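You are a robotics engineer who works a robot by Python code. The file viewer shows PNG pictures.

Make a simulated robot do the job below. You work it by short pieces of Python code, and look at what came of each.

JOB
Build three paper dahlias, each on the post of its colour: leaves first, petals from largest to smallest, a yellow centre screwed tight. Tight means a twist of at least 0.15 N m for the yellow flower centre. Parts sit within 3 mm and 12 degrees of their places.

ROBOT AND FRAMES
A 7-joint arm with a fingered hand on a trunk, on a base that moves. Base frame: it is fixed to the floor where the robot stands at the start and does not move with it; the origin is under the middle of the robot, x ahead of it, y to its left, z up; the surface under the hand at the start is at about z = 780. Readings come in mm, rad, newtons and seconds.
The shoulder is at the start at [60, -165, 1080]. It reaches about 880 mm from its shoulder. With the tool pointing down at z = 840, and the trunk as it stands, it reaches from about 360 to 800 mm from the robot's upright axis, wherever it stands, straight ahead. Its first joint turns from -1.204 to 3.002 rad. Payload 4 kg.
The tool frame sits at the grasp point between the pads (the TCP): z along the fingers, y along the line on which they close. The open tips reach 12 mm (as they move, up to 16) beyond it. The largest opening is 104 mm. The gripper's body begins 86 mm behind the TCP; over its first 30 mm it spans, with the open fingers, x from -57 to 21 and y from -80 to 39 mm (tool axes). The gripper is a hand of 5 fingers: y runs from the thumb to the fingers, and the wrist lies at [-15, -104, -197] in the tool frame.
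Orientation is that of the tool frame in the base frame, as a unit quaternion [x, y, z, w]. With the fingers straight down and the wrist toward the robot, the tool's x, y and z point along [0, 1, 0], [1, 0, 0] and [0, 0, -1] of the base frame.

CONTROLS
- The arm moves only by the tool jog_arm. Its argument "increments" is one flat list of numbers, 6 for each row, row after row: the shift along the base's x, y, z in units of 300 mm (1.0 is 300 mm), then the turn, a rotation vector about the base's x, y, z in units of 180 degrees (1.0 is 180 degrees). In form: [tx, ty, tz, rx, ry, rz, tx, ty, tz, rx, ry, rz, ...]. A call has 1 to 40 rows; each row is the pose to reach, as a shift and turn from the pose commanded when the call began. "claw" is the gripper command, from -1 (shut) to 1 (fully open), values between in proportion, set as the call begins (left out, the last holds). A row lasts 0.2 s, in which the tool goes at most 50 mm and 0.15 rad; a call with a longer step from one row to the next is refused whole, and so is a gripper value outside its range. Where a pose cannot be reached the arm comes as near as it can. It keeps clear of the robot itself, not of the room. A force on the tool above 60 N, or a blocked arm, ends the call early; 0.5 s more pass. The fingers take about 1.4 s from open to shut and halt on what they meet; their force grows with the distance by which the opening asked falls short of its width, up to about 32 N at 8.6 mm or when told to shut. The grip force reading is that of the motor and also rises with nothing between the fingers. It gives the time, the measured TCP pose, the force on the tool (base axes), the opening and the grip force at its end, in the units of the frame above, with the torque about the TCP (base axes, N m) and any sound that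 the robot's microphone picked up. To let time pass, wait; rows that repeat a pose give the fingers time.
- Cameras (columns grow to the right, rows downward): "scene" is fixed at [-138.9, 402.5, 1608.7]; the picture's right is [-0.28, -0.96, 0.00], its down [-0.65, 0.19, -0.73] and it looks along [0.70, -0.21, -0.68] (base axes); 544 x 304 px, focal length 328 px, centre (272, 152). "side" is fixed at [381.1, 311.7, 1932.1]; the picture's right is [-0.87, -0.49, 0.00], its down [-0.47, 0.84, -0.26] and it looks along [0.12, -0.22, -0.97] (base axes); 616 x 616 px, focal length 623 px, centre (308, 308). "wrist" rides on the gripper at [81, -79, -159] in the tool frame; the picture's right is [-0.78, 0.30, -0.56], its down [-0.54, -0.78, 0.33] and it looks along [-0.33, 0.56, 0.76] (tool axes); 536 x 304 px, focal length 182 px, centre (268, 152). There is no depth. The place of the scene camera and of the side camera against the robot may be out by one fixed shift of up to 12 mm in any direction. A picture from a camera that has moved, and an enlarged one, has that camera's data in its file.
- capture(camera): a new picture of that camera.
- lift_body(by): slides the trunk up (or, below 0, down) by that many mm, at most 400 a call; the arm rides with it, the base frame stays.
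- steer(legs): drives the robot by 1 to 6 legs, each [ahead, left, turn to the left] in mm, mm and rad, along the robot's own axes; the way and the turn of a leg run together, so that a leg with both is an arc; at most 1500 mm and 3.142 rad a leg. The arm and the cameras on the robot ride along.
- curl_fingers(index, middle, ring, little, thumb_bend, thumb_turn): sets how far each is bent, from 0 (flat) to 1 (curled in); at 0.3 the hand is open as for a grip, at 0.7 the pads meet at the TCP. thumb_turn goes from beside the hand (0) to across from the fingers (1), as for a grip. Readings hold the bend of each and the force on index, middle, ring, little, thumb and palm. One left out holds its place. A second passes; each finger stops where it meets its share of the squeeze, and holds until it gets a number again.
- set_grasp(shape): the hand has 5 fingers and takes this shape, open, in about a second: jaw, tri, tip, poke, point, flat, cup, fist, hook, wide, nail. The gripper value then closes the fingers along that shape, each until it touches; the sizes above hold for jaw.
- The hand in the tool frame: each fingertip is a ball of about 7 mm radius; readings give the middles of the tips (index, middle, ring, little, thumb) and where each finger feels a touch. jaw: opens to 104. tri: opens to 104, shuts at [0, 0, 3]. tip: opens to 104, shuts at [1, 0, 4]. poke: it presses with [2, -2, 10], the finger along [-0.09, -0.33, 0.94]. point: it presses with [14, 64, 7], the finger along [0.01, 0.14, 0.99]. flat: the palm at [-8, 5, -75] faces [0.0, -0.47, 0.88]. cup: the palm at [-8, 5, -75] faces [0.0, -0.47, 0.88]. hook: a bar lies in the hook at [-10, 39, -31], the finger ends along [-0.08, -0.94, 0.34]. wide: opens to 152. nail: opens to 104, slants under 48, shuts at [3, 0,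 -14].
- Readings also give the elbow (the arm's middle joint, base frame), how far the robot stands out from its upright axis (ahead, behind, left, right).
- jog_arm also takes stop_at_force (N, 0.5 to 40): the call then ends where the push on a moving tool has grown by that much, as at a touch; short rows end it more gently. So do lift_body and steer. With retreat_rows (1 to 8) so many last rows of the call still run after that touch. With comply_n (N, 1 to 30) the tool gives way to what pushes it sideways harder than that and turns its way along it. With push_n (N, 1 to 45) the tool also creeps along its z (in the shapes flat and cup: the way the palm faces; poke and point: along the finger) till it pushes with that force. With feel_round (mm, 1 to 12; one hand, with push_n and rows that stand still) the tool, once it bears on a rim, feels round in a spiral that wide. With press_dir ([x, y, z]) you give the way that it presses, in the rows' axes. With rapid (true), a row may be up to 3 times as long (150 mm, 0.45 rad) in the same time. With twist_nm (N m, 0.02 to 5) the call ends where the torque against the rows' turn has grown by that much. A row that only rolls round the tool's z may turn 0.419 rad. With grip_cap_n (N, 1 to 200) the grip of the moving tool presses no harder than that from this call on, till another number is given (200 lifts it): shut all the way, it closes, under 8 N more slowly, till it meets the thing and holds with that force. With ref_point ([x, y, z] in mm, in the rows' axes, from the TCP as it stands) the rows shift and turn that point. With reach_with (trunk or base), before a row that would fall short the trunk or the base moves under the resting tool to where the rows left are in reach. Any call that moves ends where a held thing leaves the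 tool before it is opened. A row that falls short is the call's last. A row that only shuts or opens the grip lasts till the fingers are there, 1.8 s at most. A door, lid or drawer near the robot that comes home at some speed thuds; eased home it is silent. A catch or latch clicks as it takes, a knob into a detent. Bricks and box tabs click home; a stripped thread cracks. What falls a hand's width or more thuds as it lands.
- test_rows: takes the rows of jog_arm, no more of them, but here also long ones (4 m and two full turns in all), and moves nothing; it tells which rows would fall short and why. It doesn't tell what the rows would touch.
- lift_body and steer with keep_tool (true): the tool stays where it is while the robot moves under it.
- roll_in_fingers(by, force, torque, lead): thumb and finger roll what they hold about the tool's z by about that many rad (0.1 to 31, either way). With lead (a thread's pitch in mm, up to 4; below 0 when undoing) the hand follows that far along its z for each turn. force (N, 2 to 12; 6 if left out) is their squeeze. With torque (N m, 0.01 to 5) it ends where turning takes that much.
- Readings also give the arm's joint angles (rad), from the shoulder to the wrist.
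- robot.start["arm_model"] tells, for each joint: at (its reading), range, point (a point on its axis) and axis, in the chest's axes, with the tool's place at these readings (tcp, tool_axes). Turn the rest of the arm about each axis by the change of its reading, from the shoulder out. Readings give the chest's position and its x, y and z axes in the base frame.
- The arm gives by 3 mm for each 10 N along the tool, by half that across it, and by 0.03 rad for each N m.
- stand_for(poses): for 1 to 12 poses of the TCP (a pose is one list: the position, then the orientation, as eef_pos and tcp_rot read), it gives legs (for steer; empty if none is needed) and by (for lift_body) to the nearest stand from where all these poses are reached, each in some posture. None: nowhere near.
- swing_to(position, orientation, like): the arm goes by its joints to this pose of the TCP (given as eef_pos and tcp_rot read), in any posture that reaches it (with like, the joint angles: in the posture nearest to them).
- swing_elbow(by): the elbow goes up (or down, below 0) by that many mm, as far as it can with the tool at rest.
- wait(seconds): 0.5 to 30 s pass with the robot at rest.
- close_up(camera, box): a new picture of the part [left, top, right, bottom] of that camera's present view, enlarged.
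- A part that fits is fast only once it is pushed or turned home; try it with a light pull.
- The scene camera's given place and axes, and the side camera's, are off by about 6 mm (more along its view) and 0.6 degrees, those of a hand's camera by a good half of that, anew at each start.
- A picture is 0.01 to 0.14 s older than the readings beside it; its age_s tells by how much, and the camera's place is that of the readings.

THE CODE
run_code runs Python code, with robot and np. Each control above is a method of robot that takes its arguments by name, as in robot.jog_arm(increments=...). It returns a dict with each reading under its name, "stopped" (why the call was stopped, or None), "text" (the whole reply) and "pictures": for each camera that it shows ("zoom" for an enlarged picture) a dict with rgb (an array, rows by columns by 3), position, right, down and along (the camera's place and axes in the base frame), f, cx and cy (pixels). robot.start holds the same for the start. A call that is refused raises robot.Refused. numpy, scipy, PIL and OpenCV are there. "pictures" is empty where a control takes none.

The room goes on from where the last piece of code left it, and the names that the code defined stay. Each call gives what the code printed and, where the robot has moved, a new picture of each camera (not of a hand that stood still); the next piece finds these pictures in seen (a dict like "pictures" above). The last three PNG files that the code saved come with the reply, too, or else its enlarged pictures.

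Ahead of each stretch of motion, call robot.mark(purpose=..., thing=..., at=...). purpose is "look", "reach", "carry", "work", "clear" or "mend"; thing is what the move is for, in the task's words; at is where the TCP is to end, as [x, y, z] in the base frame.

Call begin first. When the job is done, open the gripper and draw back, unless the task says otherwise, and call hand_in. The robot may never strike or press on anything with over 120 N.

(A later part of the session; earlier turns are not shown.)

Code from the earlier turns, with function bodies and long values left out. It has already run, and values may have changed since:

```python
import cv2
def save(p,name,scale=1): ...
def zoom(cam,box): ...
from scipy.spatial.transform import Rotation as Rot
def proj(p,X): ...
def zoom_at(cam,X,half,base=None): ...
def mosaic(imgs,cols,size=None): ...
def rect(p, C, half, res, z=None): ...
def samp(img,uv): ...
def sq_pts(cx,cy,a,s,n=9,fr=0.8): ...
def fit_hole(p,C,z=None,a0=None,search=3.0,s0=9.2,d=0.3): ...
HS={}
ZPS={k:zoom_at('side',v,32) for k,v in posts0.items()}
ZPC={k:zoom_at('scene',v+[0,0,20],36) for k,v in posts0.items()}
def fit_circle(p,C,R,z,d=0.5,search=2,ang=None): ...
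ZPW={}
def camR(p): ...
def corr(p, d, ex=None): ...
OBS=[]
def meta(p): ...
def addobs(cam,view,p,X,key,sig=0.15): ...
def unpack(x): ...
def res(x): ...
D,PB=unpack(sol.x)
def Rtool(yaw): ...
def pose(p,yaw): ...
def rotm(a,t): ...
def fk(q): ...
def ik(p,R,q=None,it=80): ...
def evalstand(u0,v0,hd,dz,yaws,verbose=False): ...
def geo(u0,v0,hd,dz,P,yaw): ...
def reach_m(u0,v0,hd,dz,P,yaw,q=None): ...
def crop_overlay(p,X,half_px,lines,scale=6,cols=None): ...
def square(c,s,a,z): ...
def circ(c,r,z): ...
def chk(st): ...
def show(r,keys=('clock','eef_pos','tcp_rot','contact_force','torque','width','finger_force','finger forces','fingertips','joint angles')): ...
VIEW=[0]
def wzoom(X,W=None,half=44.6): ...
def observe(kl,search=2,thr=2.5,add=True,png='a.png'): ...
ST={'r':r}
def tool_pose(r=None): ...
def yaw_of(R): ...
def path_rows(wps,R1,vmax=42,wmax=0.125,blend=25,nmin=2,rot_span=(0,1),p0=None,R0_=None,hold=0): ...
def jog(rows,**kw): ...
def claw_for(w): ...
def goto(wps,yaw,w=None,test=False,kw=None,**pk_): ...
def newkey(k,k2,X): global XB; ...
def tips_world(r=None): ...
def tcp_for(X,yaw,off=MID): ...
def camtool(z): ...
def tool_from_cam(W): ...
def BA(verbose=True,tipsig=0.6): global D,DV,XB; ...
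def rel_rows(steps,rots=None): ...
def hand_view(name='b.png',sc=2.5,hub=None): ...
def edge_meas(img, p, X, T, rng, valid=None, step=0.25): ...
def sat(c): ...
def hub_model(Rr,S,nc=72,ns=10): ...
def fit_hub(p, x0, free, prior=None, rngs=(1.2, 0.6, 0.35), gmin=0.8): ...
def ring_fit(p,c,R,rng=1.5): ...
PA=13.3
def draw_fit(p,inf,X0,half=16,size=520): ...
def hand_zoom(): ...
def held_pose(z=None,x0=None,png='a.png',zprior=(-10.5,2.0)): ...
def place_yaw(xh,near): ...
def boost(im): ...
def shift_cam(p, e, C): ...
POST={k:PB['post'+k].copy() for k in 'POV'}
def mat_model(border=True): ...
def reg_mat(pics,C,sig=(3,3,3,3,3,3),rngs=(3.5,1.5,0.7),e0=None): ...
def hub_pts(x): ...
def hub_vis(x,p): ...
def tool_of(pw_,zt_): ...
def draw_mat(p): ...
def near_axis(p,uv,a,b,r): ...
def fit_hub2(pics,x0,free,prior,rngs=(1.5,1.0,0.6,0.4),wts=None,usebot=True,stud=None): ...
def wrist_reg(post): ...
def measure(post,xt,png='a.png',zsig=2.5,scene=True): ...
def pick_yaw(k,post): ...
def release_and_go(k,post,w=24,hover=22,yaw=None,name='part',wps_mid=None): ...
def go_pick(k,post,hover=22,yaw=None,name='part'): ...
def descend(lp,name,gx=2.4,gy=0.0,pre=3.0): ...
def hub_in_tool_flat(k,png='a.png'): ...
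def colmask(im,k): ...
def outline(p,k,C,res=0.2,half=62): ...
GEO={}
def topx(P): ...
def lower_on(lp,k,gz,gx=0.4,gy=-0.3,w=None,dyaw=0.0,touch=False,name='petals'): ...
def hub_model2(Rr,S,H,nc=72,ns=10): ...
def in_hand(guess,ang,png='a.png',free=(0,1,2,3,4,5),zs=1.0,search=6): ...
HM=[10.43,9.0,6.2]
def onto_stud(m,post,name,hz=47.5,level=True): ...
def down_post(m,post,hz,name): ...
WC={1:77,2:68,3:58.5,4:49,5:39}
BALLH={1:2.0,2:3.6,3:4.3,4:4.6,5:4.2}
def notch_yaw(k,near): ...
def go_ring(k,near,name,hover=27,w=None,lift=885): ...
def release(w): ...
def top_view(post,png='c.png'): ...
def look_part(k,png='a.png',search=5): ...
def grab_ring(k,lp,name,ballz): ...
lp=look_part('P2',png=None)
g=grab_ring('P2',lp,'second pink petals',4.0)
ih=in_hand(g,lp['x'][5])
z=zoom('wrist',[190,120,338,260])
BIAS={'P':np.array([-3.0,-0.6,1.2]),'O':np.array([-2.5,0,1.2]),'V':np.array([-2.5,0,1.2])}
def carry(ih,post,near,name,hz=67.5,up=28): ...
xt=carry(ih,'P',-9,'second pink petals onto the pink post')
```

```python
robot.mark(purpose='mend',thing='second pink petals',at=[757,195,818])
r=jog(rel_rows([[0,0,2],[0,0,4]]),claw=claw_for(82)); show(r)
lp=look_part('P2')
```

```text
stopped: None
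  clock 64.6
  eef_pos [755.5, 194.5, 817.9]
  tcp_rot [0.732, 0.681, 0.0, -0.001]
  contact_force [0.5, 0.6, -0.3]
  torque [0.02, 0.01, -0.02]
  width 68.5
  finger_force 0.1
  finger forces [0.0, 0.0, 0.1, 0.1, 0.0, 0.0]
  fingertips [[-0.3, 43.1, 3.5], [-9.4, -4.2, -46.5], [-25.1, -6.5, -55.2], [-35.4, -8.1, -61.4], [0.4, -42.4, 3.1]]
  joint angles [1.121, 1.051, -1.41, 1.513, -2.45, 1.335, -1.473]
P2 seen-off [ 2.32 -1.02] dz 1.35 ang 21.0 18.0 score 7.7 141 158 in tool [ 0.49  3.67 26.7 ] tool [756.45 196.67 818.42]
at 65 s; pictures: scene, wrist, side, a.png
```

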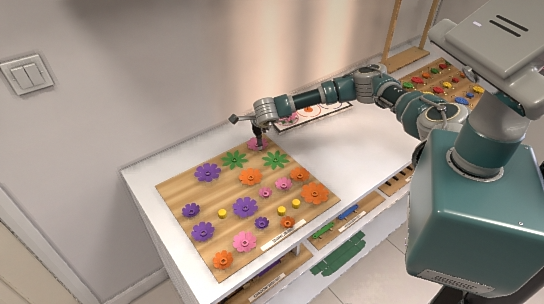

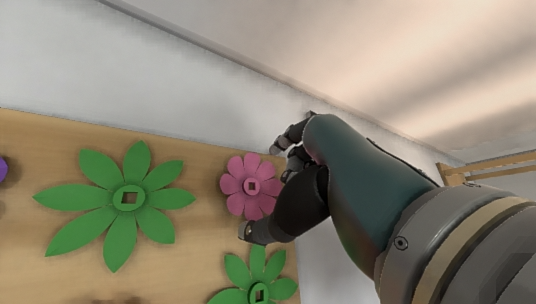

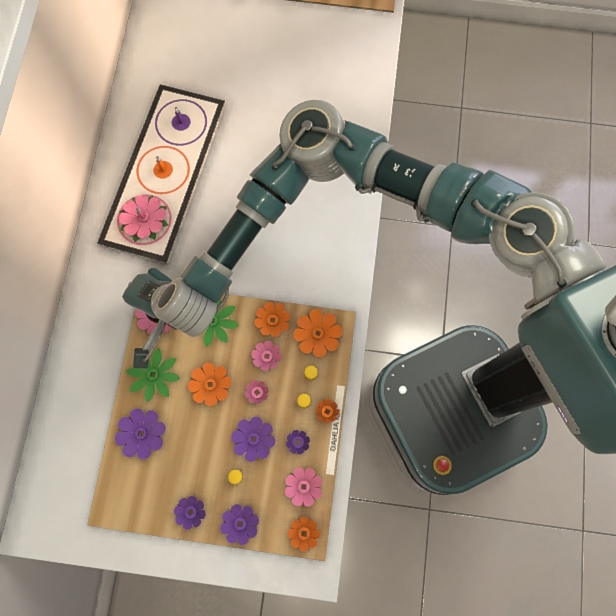

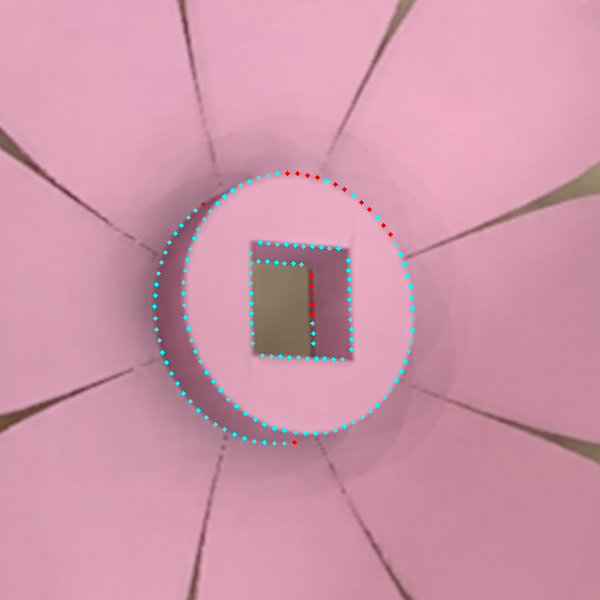

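```python
def look_part(k,png='a.png',search=5):
    zh=wzoom(PB[k]); pc=corr(zh,D['wrist'])
    q,s=fit_hole(pc,PB[k],a0=HS[k][2],search=search,s0=9.3)
    x,infs,_=fit_hub2([pc],[q[0],q[1],PB[k][2],0,0,q[2],*HM],[0,1,5],{},rngs=(0.8,0.5))
    good=s>2.5 and infs[0]['n']>50
    x2,_,_=fit_hub2([pc],x,[0,1,2,5],{2:(PB[k][2],3)},rngs=(0.5,))
    tp,tR=tool_of(pc,camtool(zh)); xt=(x[:3]-tp)@tR
    print(k,'seen-off',x[:2]-PB[k][:2],'dz by size',round(x2[2]-x[2],2),'ang',round(np.degrees(x[5]),1),round(np.degrees(HS[k][2]),1),'score',round(s,1),infs[0]['n'],infs[0]['tot'],'in tool',xt,'tool',tp,'eef',ST['r']['eef_pos'])
    im=boost(draw_fit(pc,infs[0],x[:3],size=600,half=24))
    if png: save(im,png)
    return dict(x=x,xt=xt,tp=tp,tR=tR,good=good,im=im)
def camtcp():
    return tool_from_cam(robot.capture(camera='wrist')['pictures']['wrist'])[0]
def grab_ring(k,lp,name,gz):
    sz=int(k[1]); ty=yaw_of(Rot.from_matrix(lp['tR']))
    da=(np.degrees(lp['x'][5]-HS[k][2])+45)%90-45
    dyaw=(GEO[k]['a']+22.5+da-ty+22.5)%45-22.5
    r=lower_on(lp,k,gz,w=WC[sz]+14,dyaw=dyaw,name=name,gx=0.2,gy=0.0); print('cam tcp',camtcp())
    r=jog(rel_rows([[0,0,0]]*4),claw=-1,grip_cap_n=5)
    print('shut',r['width'],r['contact_force'],r['finger forces'],r.get('touch'),r['fingertips'][0],r['fingertips'][4])
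    ft=np.array(r['fingertips']); g=np.r_[(ft[0,:2]+ft[4,:2])/2,gz]
    return g
lp=look_part('P2',png=None)
g=grab_ring('P2',lp,'second pink petals',5.6)
ih=in_hand(g,lp['x'][5])
```

```text
P2 seen-off [ 2.32 -1.02] dz by size 1.42 ang 21.3 18.0 score 7.6 153 158 in tool [-0.06  4.22 28.05] tool [756.45 196.67 818.42] eef [755.5, 194.5, 817.9]
down [761.6, 194.9, 796.1] [-0.3, 0.0, 0.0] [0.2, 0.0, 0.1, 0.0, 0.0, 0.0] None None [0.6, 47.5, 4.7] [-0.3, -49.0, 2.4]
cam tcp [761.9  195.33 796.26]
shut 60.4 [-0.2, -0.1, 1.8] [5.1, 0.0, 0.0, 0.0, 5.4, 0.0] [[1.0, 36.7, 2.2], None, None, None, [1.5, -36.0, 2.1]] [0.2, 38.1, 3.7] [0.4, -37.0, 3.6]
in hand [-0.26  2.91  3.46] tilt [-1.19  0.6 ] hole-yaw 22.6 [10.43  9.    6.2 ] score 6.9 151 158
at 68 s; pictures: scene, wrist, side, a.png
```

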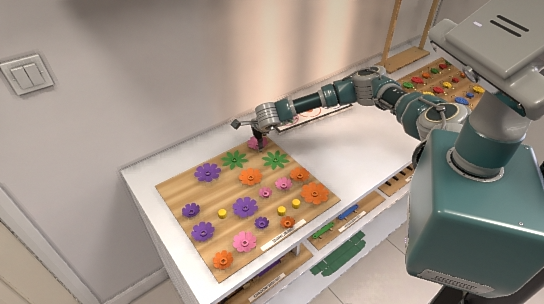

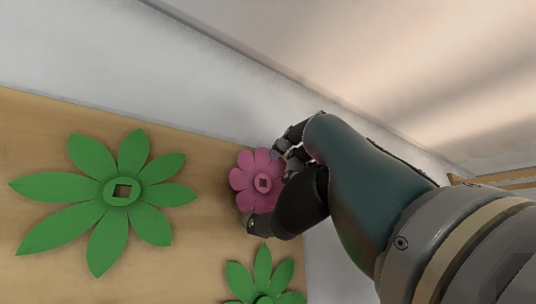

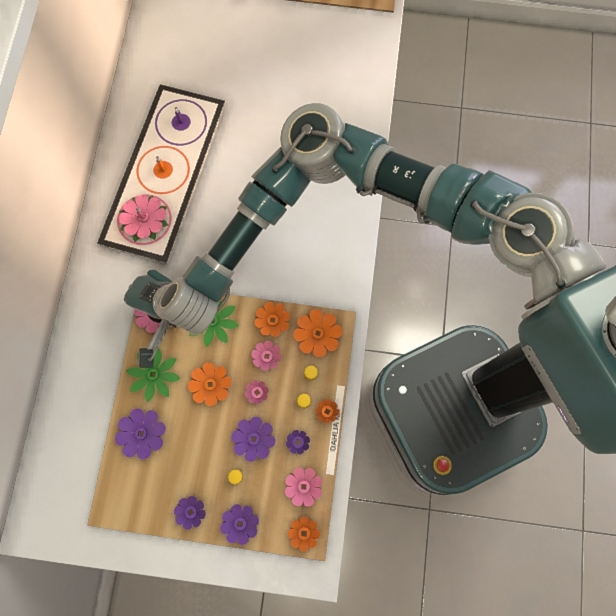

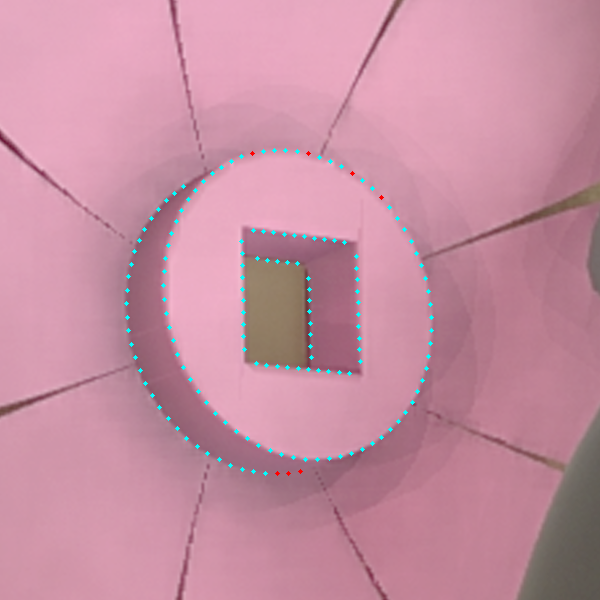

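```python
xt=carry(ih,'P',-9,'second pink petals onto the pink post')
if not ST['r']['stopped']: m=measure('P',xt)
```

```text
over post [882.4, 44.1, 861.2] None 59.3 [5.7, 0.0, 0.1, 0.0, 5.3, 0.0] yaw -9.3 [1.122, 1.304, -1.339, 1.302, -2.279, 1.122, -1.801]
reg [ 2.51  1.06 -0.99 -2.99 -1.96  2.38] 201 [ 0.89 -0.36 -0.68  0.    0.   -0.  ] 576 tool [885.28  46.94 859.98] -9.3
hub-post [-0.4   0.42 65.69] tilt [-1.53  0.68] dang -0.3 [(149, 158), (30, 67)] in tool [-0.44  3.08  3.24]
at 70 s; pictures: scene, wrist, side, a.png
```

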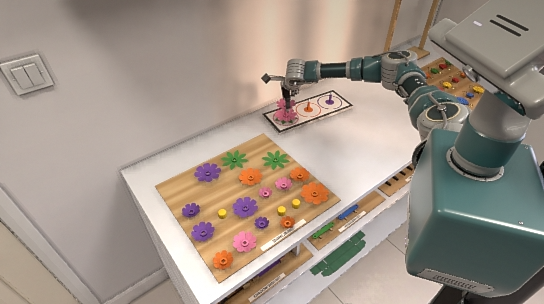

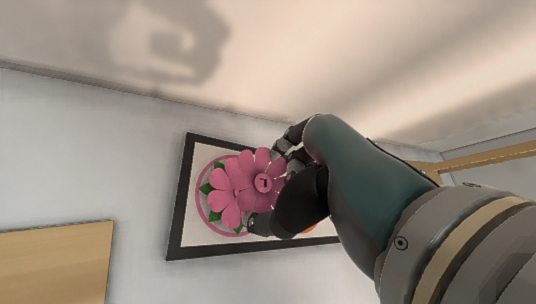

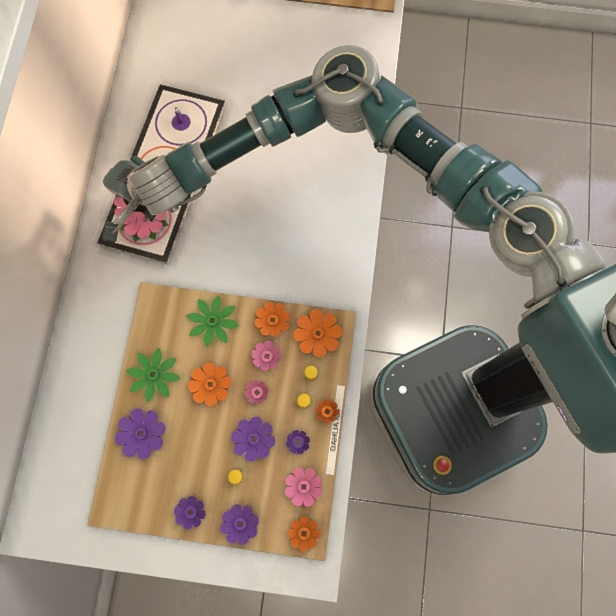

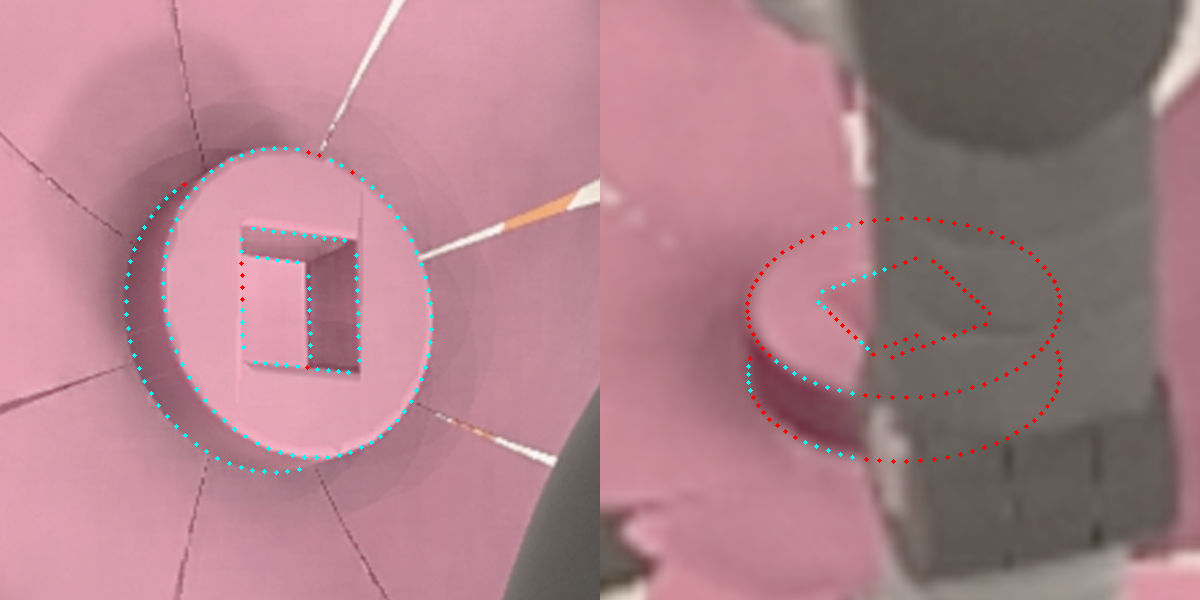

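```python
xt=onto_stud(m,'P','second pink petals onto the pink post')
m=measure('P',xt,zsig=0.7,png='b.png')
if not ST['r']['stopped'] and np.linalg.norm(m['off'][:2])<2:
    r=down_post(m,'P',24.2,'second pink petals onto the pink post')
    m=measure('P',m['xt'],zsig=0.7)
    save(zoom_at('scene',POST['P']+[0,0,25],26),'c.png',2)
```

```text
on stud None [-0.6, -0.5, 0.1] [5.8, 0.0, 0.0, 0.0, 5.2, 0.0]
reg [ 1.28  1.52 -0.86 -3.65 -2.73  3.11] 223 [ 0.81 -0.32 -0.66  0.    0.   -0.  ] 566 tool [884.92  47.21 842.02] -9.3
hub-post [-0.81  0.76 47.9 ] tilt [-1.87  0.02] dang -0.6 [(118, 128), (26, 57)] in tool [-0.38  3.02  3.07]
down post stopped in row 7: the force on the tool changed by as much as was asked; the commanded pose now lies on the row's line, as far along as the tool got [-0.9, 0.1, -0.5] [5.6, 0.0, 0.0, 0.0, 6.4, 0.1] 59.2
reg [ 1.34  1.55  0.23 -2.07 -4.18  4.31] 239 [ 0.49 -0.47 -0.74 -0.   -0.    0.  ] 561 tool [886.79  46.64 837.18] -9.3
hub-post [ 0.5   0.19 43.61] tilt [-2.47  0.92] dang -0.9 [(105, 114), (28, 55)] in tool [-0.47  2.46  2.51]
at 74 s; pictures: scene, wrist, side, b.png, a.png, c.png
```

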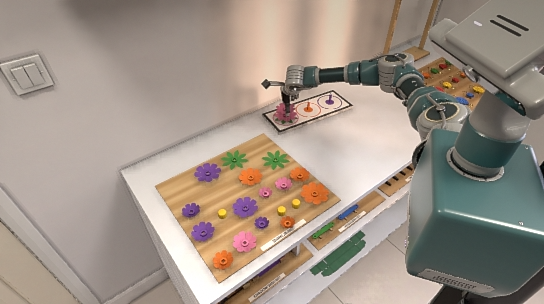

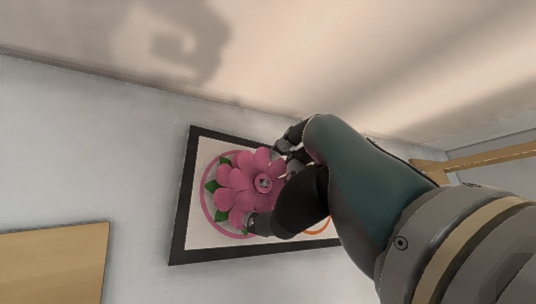

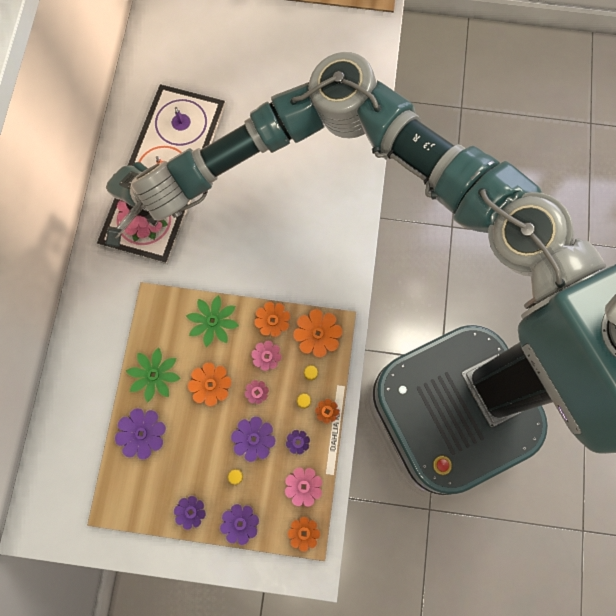

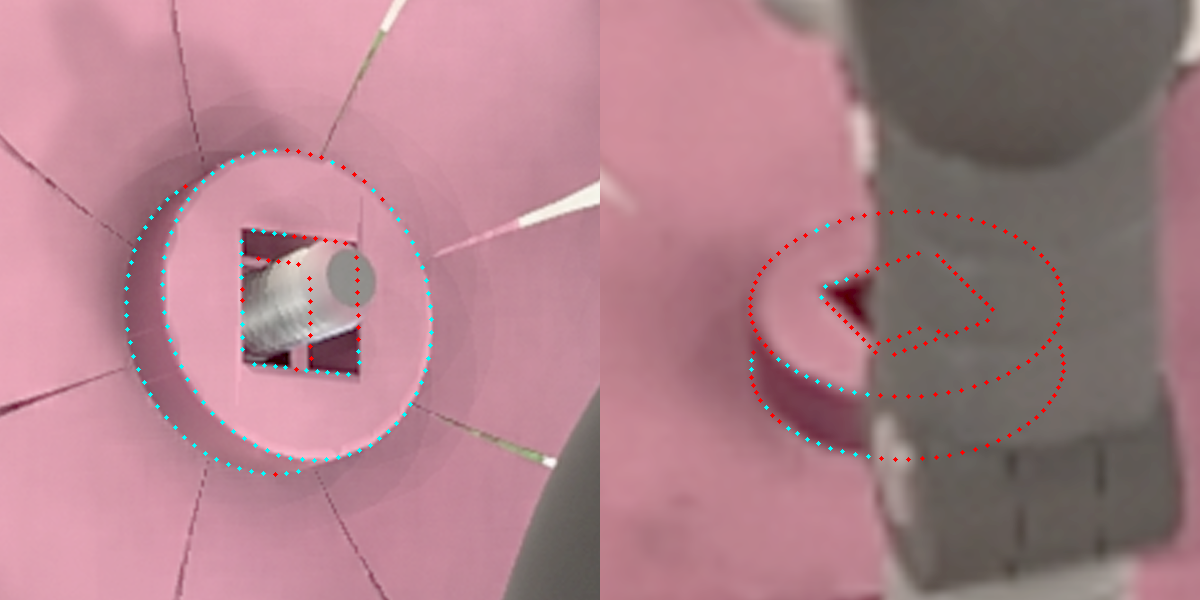

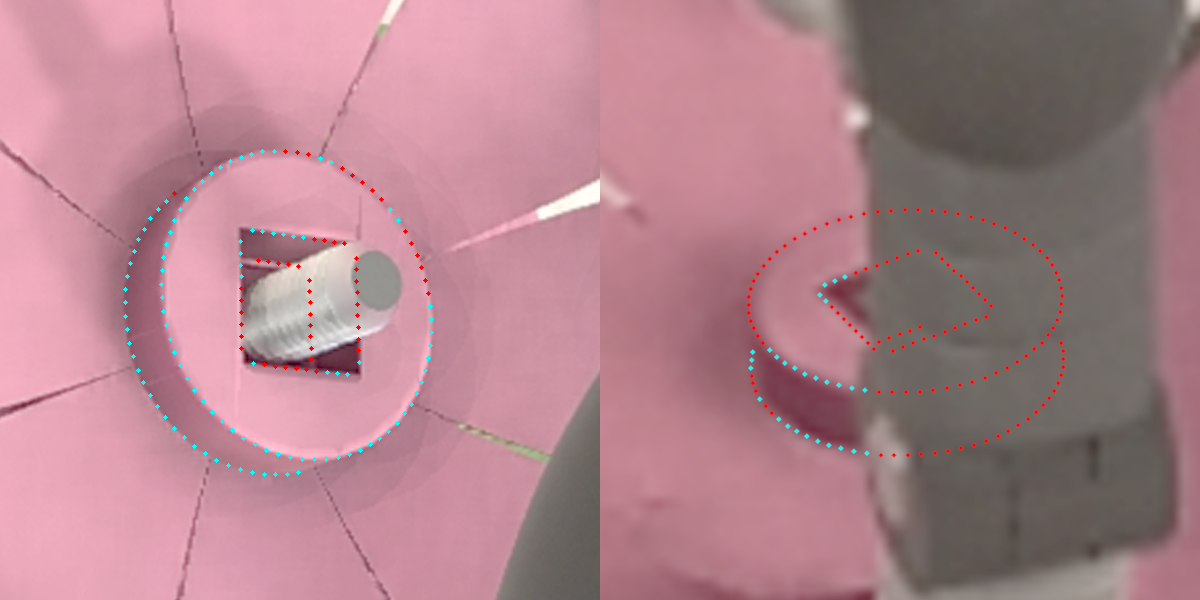

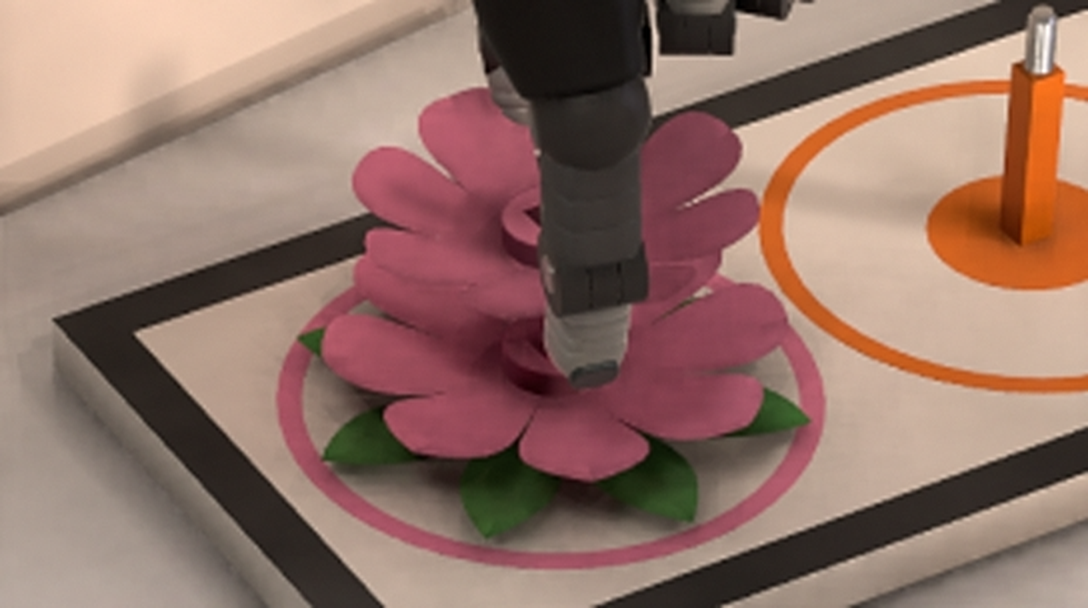

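```python
ims=[]
for k in 'OV':
  for cam,Z,h in (('side',ZPS,45),('scene',ZPC,25),('wrist',ZPW,30)):
    c=POST[k]; p=corr(Z[k],D[cam])
    e,inf=reg_mat([p],c,sig=(2,2,.3,.01,.01,.01)); p=shift_cam(p,e,c)
    sq=square(c,8.0,np.radians(PA),c[2]+38)
    L=[sq]+[[s_,[s_[0],s_[1],c[2]+28]] for s_ in sq[:4]]
    ims.append(cv2.resize(crop_overlay(p,c+[0,0,38],h,L,scale=520/2/h),(520,520)))
save(mosaic(ims,3),'a.png')
m=measure('P',m['xt'],zsig=2,png=None)
pw=m['pics'][0]; c=POST['P']
save(boost(crop_overlay(pw,m['x'][:3],70,[circ(c,3,c[2]+51.3),circ(c,1.8,c[2]+52.8),square(c,8,np.radians(PA),c[2]+38)],scale=6)),'b.png')
```

```text
reg [ 1.36  1.56  0.24 -2.03 -3.71  4.34] 235 [ 0.58 -0.51 -0.83 -0.   -0.    0.  ] 564 tool [886.81  46.65 837.19] -9.3
hub-post [ 0.51  0.2  43.63] tilt [-2.44  0.9 ] dang -0.7 [(105, 114), (25, 54)] in tool [-0.47  2.45  2.51]
at 74 s; pictures: a.png, b.png
```

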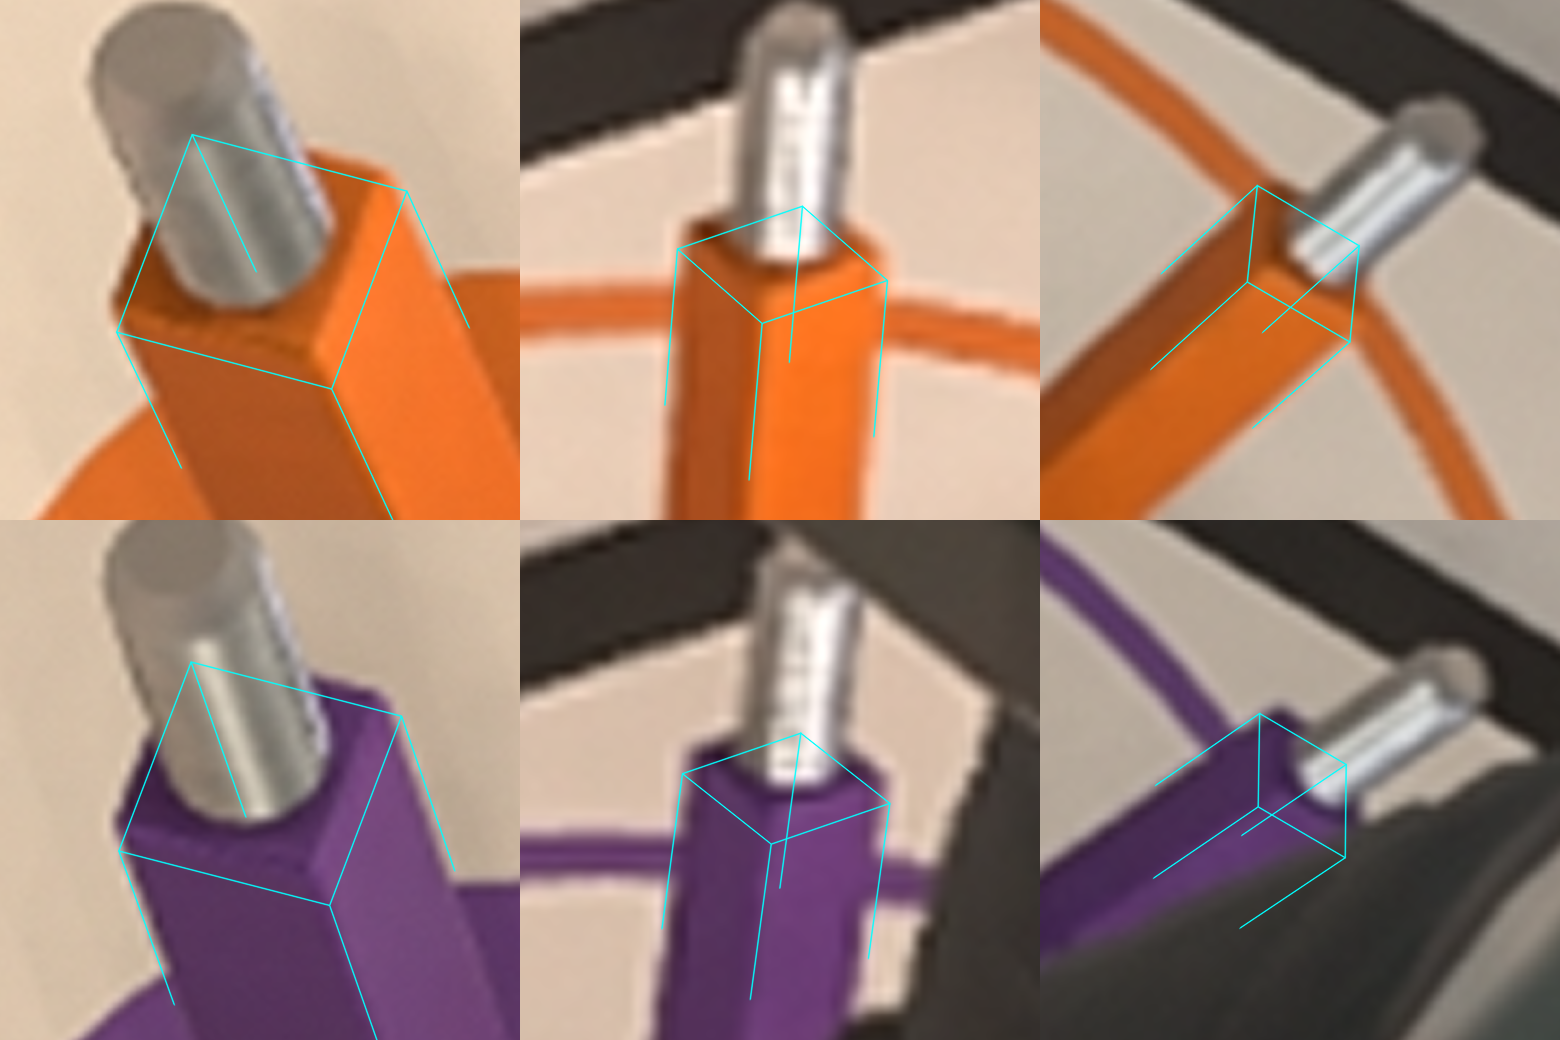

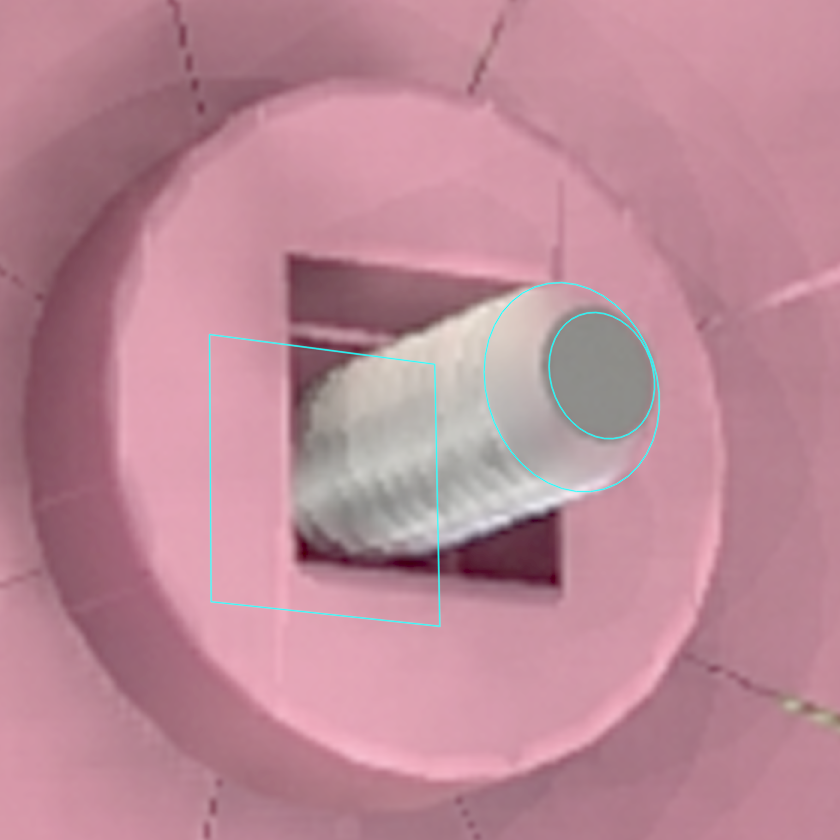

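```python
def slide(m,hz,name,d=None,f=3.0):
    off=m['off']; d=np.r_[-off[:2],0] if d is None else np.array(d,float); dz=off[2]-hz
    zz=[min(0.5,dz)]; v=1.5
    while zz[-1]<dz-0.01:
        rem=dz-zz[-1]; zz.append(zz[-1]+(rem if rem<2.2 else min(v,max(rem*0.55,1.5)))); v=min(v+1.2,4.5)
    robot.mark(purpose='carry',thing=name,at=[float(v) for v in m['tp']+d-[0,0,dz]])
    r=jog(rel_rows([d+[0,0,-h] for h in zz]),stop_at_force=f)
    print('slide',r['stopped'],r['contact_force'],r['finger forces'],r['width']); return r
r=slide(m,24.2,'second pink petals onto the pink post',d=[-0.7,-0.2,0])
m=measure('P',m['xt'],zsig=0.7)
save(zoom_at('scene',POST['P']+[0,0,25],26),'c.png',2)
```

```text
slide None [-1.0, -0.5, 2.5] [6.8, 0.0, 0.1, 0.1, 7.9, 0.1] 58.8
reg [ 0.7   0.42 -1.16 -2.83 -2.37  3.29] 227 [ 0.53 -0.46 -0.73 -0.   -0.    0.  ] 567 tool [885.43  45.82 819.67] -9.3
hub-post [-0.64 -0.29 26.37] tilt [-0.74 -0.02] dang -1.6 [(85, 91), (25, 41)] in tool [-0.1   2.63  2.24]
at 76 s; pictures: scene, wrist, side, a.png, c.png
```

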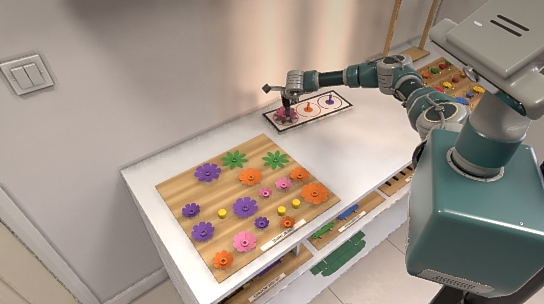

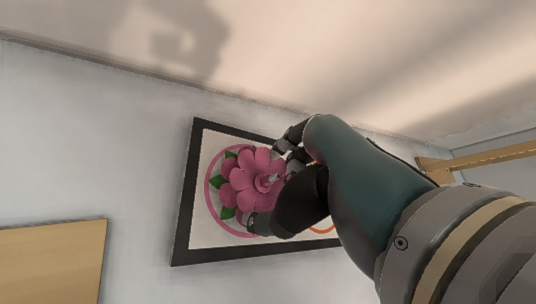

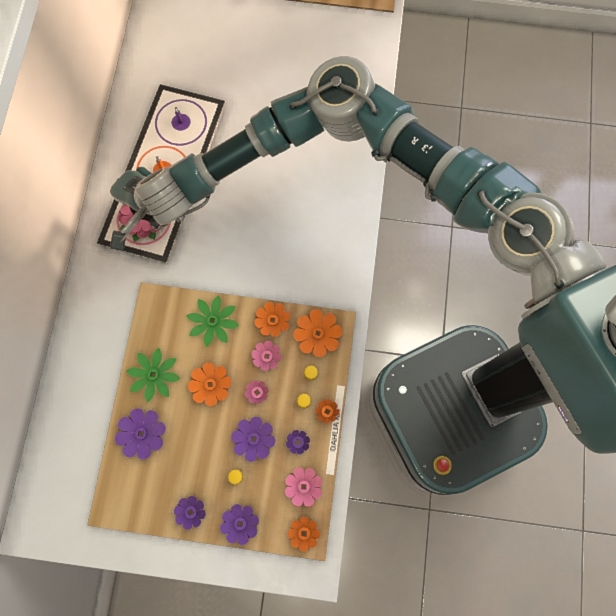

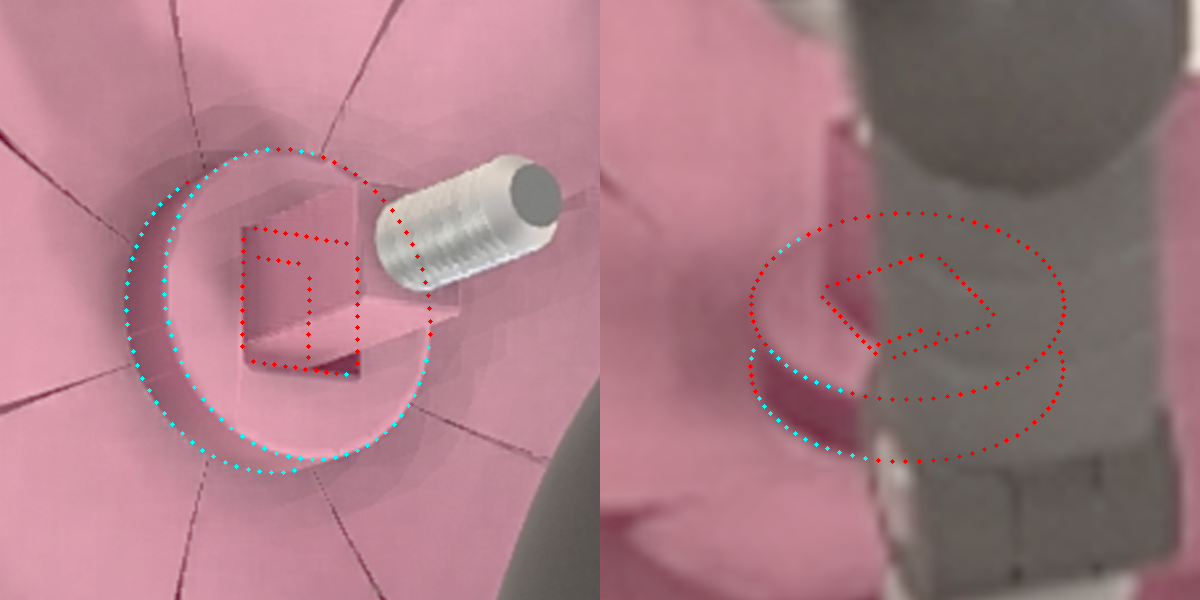

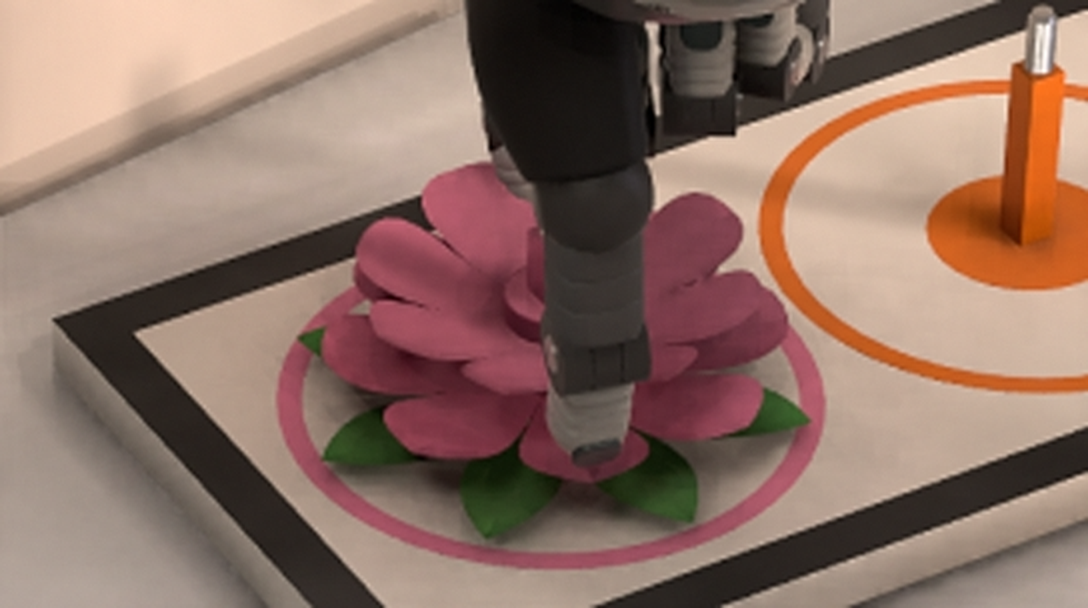

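```python
def release(w,up=1.0):
    robot.mark(purpose='clear',thing='part on its post',at=[float(v) for v in tool_pose()[0]+[0,0,up]])
    r=jog(rel_rows([[0,0,up],[0,0,up],[0,0,up]]),claw=claw_for(w)); print('open',r['width'],r['contact_force'],r['stopped'],r['finger forces'],r['fingertips'][0],r['fingertips'][4]); return r
def stack_height(post,hguess,png='b.png'):
    pw,tp,tR,ew,i1=wrist_reg(post); best=None
    for h in np.arange(hguess-1.5,hguess+8,1.5):
        x,infs,_=fit_hub2([pw],[*(POST[post]+[0,0,h]),0,0,np.radians(PA),*HM],[0,1,2],{0:(POST[post][0],.3),1:(POST[post][1],.3)},rngs=(0.8,0.5),stud=POST[post])
        if best is None or infs[0]['n']>best[1]['n']: best=(x,infs[0])
    print('stack top',best[0][:3]-POST[post],best[1]['n'],best[1]['tot'])
    if png: save(boost(draw_fit(pw,best[1],best[0][:3],size=600,half=24)),png)
    return best[0][2]-POST[post][2]
release(76)
stack_height('P',19.5)
```

```text
open 76.5 [-0.3, 0.2, -0.2] None [0.1, 0.0, 0.0, 0.0, 0.1, 0.1] [-0.2, 46.8, 4.1] [-0.3, -46.2, 3.2]
stack top [ 0.02  0.05 21.55] 84 90
at 77 s; pictures: scene, wrist, side, b.png
```

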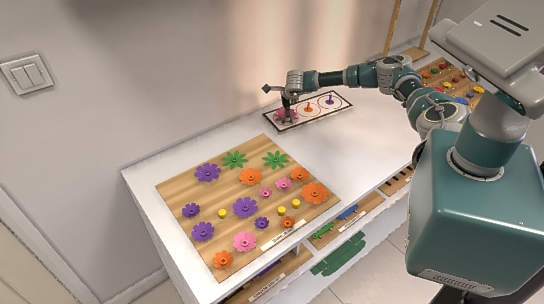

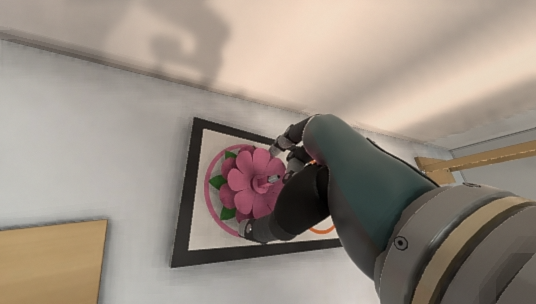

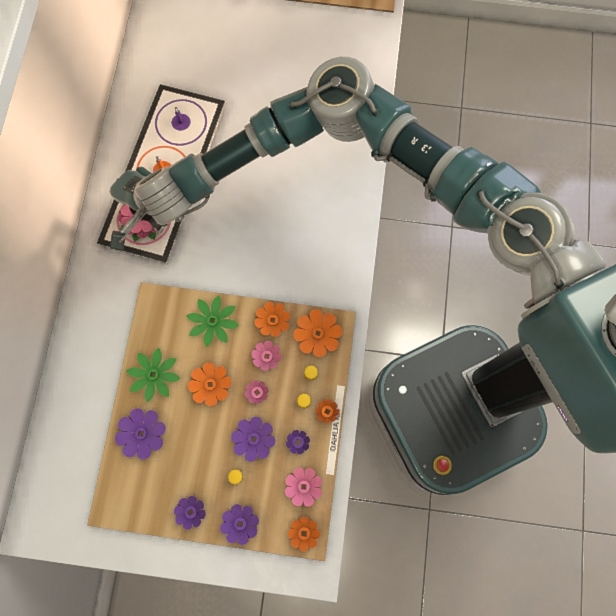

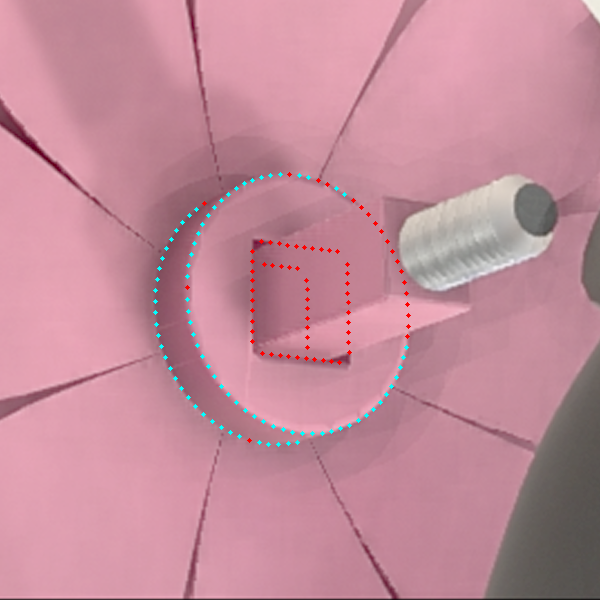

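```python
WC={1:77,2:62,3:54,4:46,5:38}
r=go_ring('P3',25,'third pink petals')
lp=look_part('P3',png='b.png')
if lp['good'] and np.linalg.norm(lp['xt'][:2])<8:
    g=grab_ring('P3',lp,'third pink petals',6.3)
    ih=in_hand(g,lp['x'][5])
    z=zoom('wrist',[200,130,328,245]); save(z,'c.png',2.5)
```

```text
at [364.8, 334.6, 824.1] None yaw 26.7 [1.33, 0.424, -1.806, 1.983, -2.464, 1.71, -1.004]
P3 seen-off [-0.87 -0.11] dz by size 0.11 ang 26.6 26.6 score 8.3 152 157 in tool [-0.35 -0.18 33.21] tool [365.15 335.39 823.59] eef [364.8, 334.6, 824.1]
down [366.3, 334.3, 798.5] [-0.5, -0.8, 1.1] [0.0, 0.1, 0.0, 0.0, 0.0, 0.0] None None [-0.1, 41.0, 4.3] [-0.6, -42.7, 2.2]
cam tcp [366.42 336.23 797.27]
shut 51.1 [0.3, -0.1, 0.2] [4.8, 0.0, 0.0, 0.1, 5.2, 0.1] [[0.5, 29.9, -1.6], None, None, None, [-0.2, -31.8, -1.7]] [0.0, 30.7, 4.3] [0.0, -34.7, 3.2]
in hand [0.02 0.37 4.13] tilt [-1.58 -1.  ] hole-yaw 0.4 [10.43  9.    6.2 ] score 7.1 151 157
at 85 s; pictures: scene, wrist, side, b.png, a.png, c.png
```

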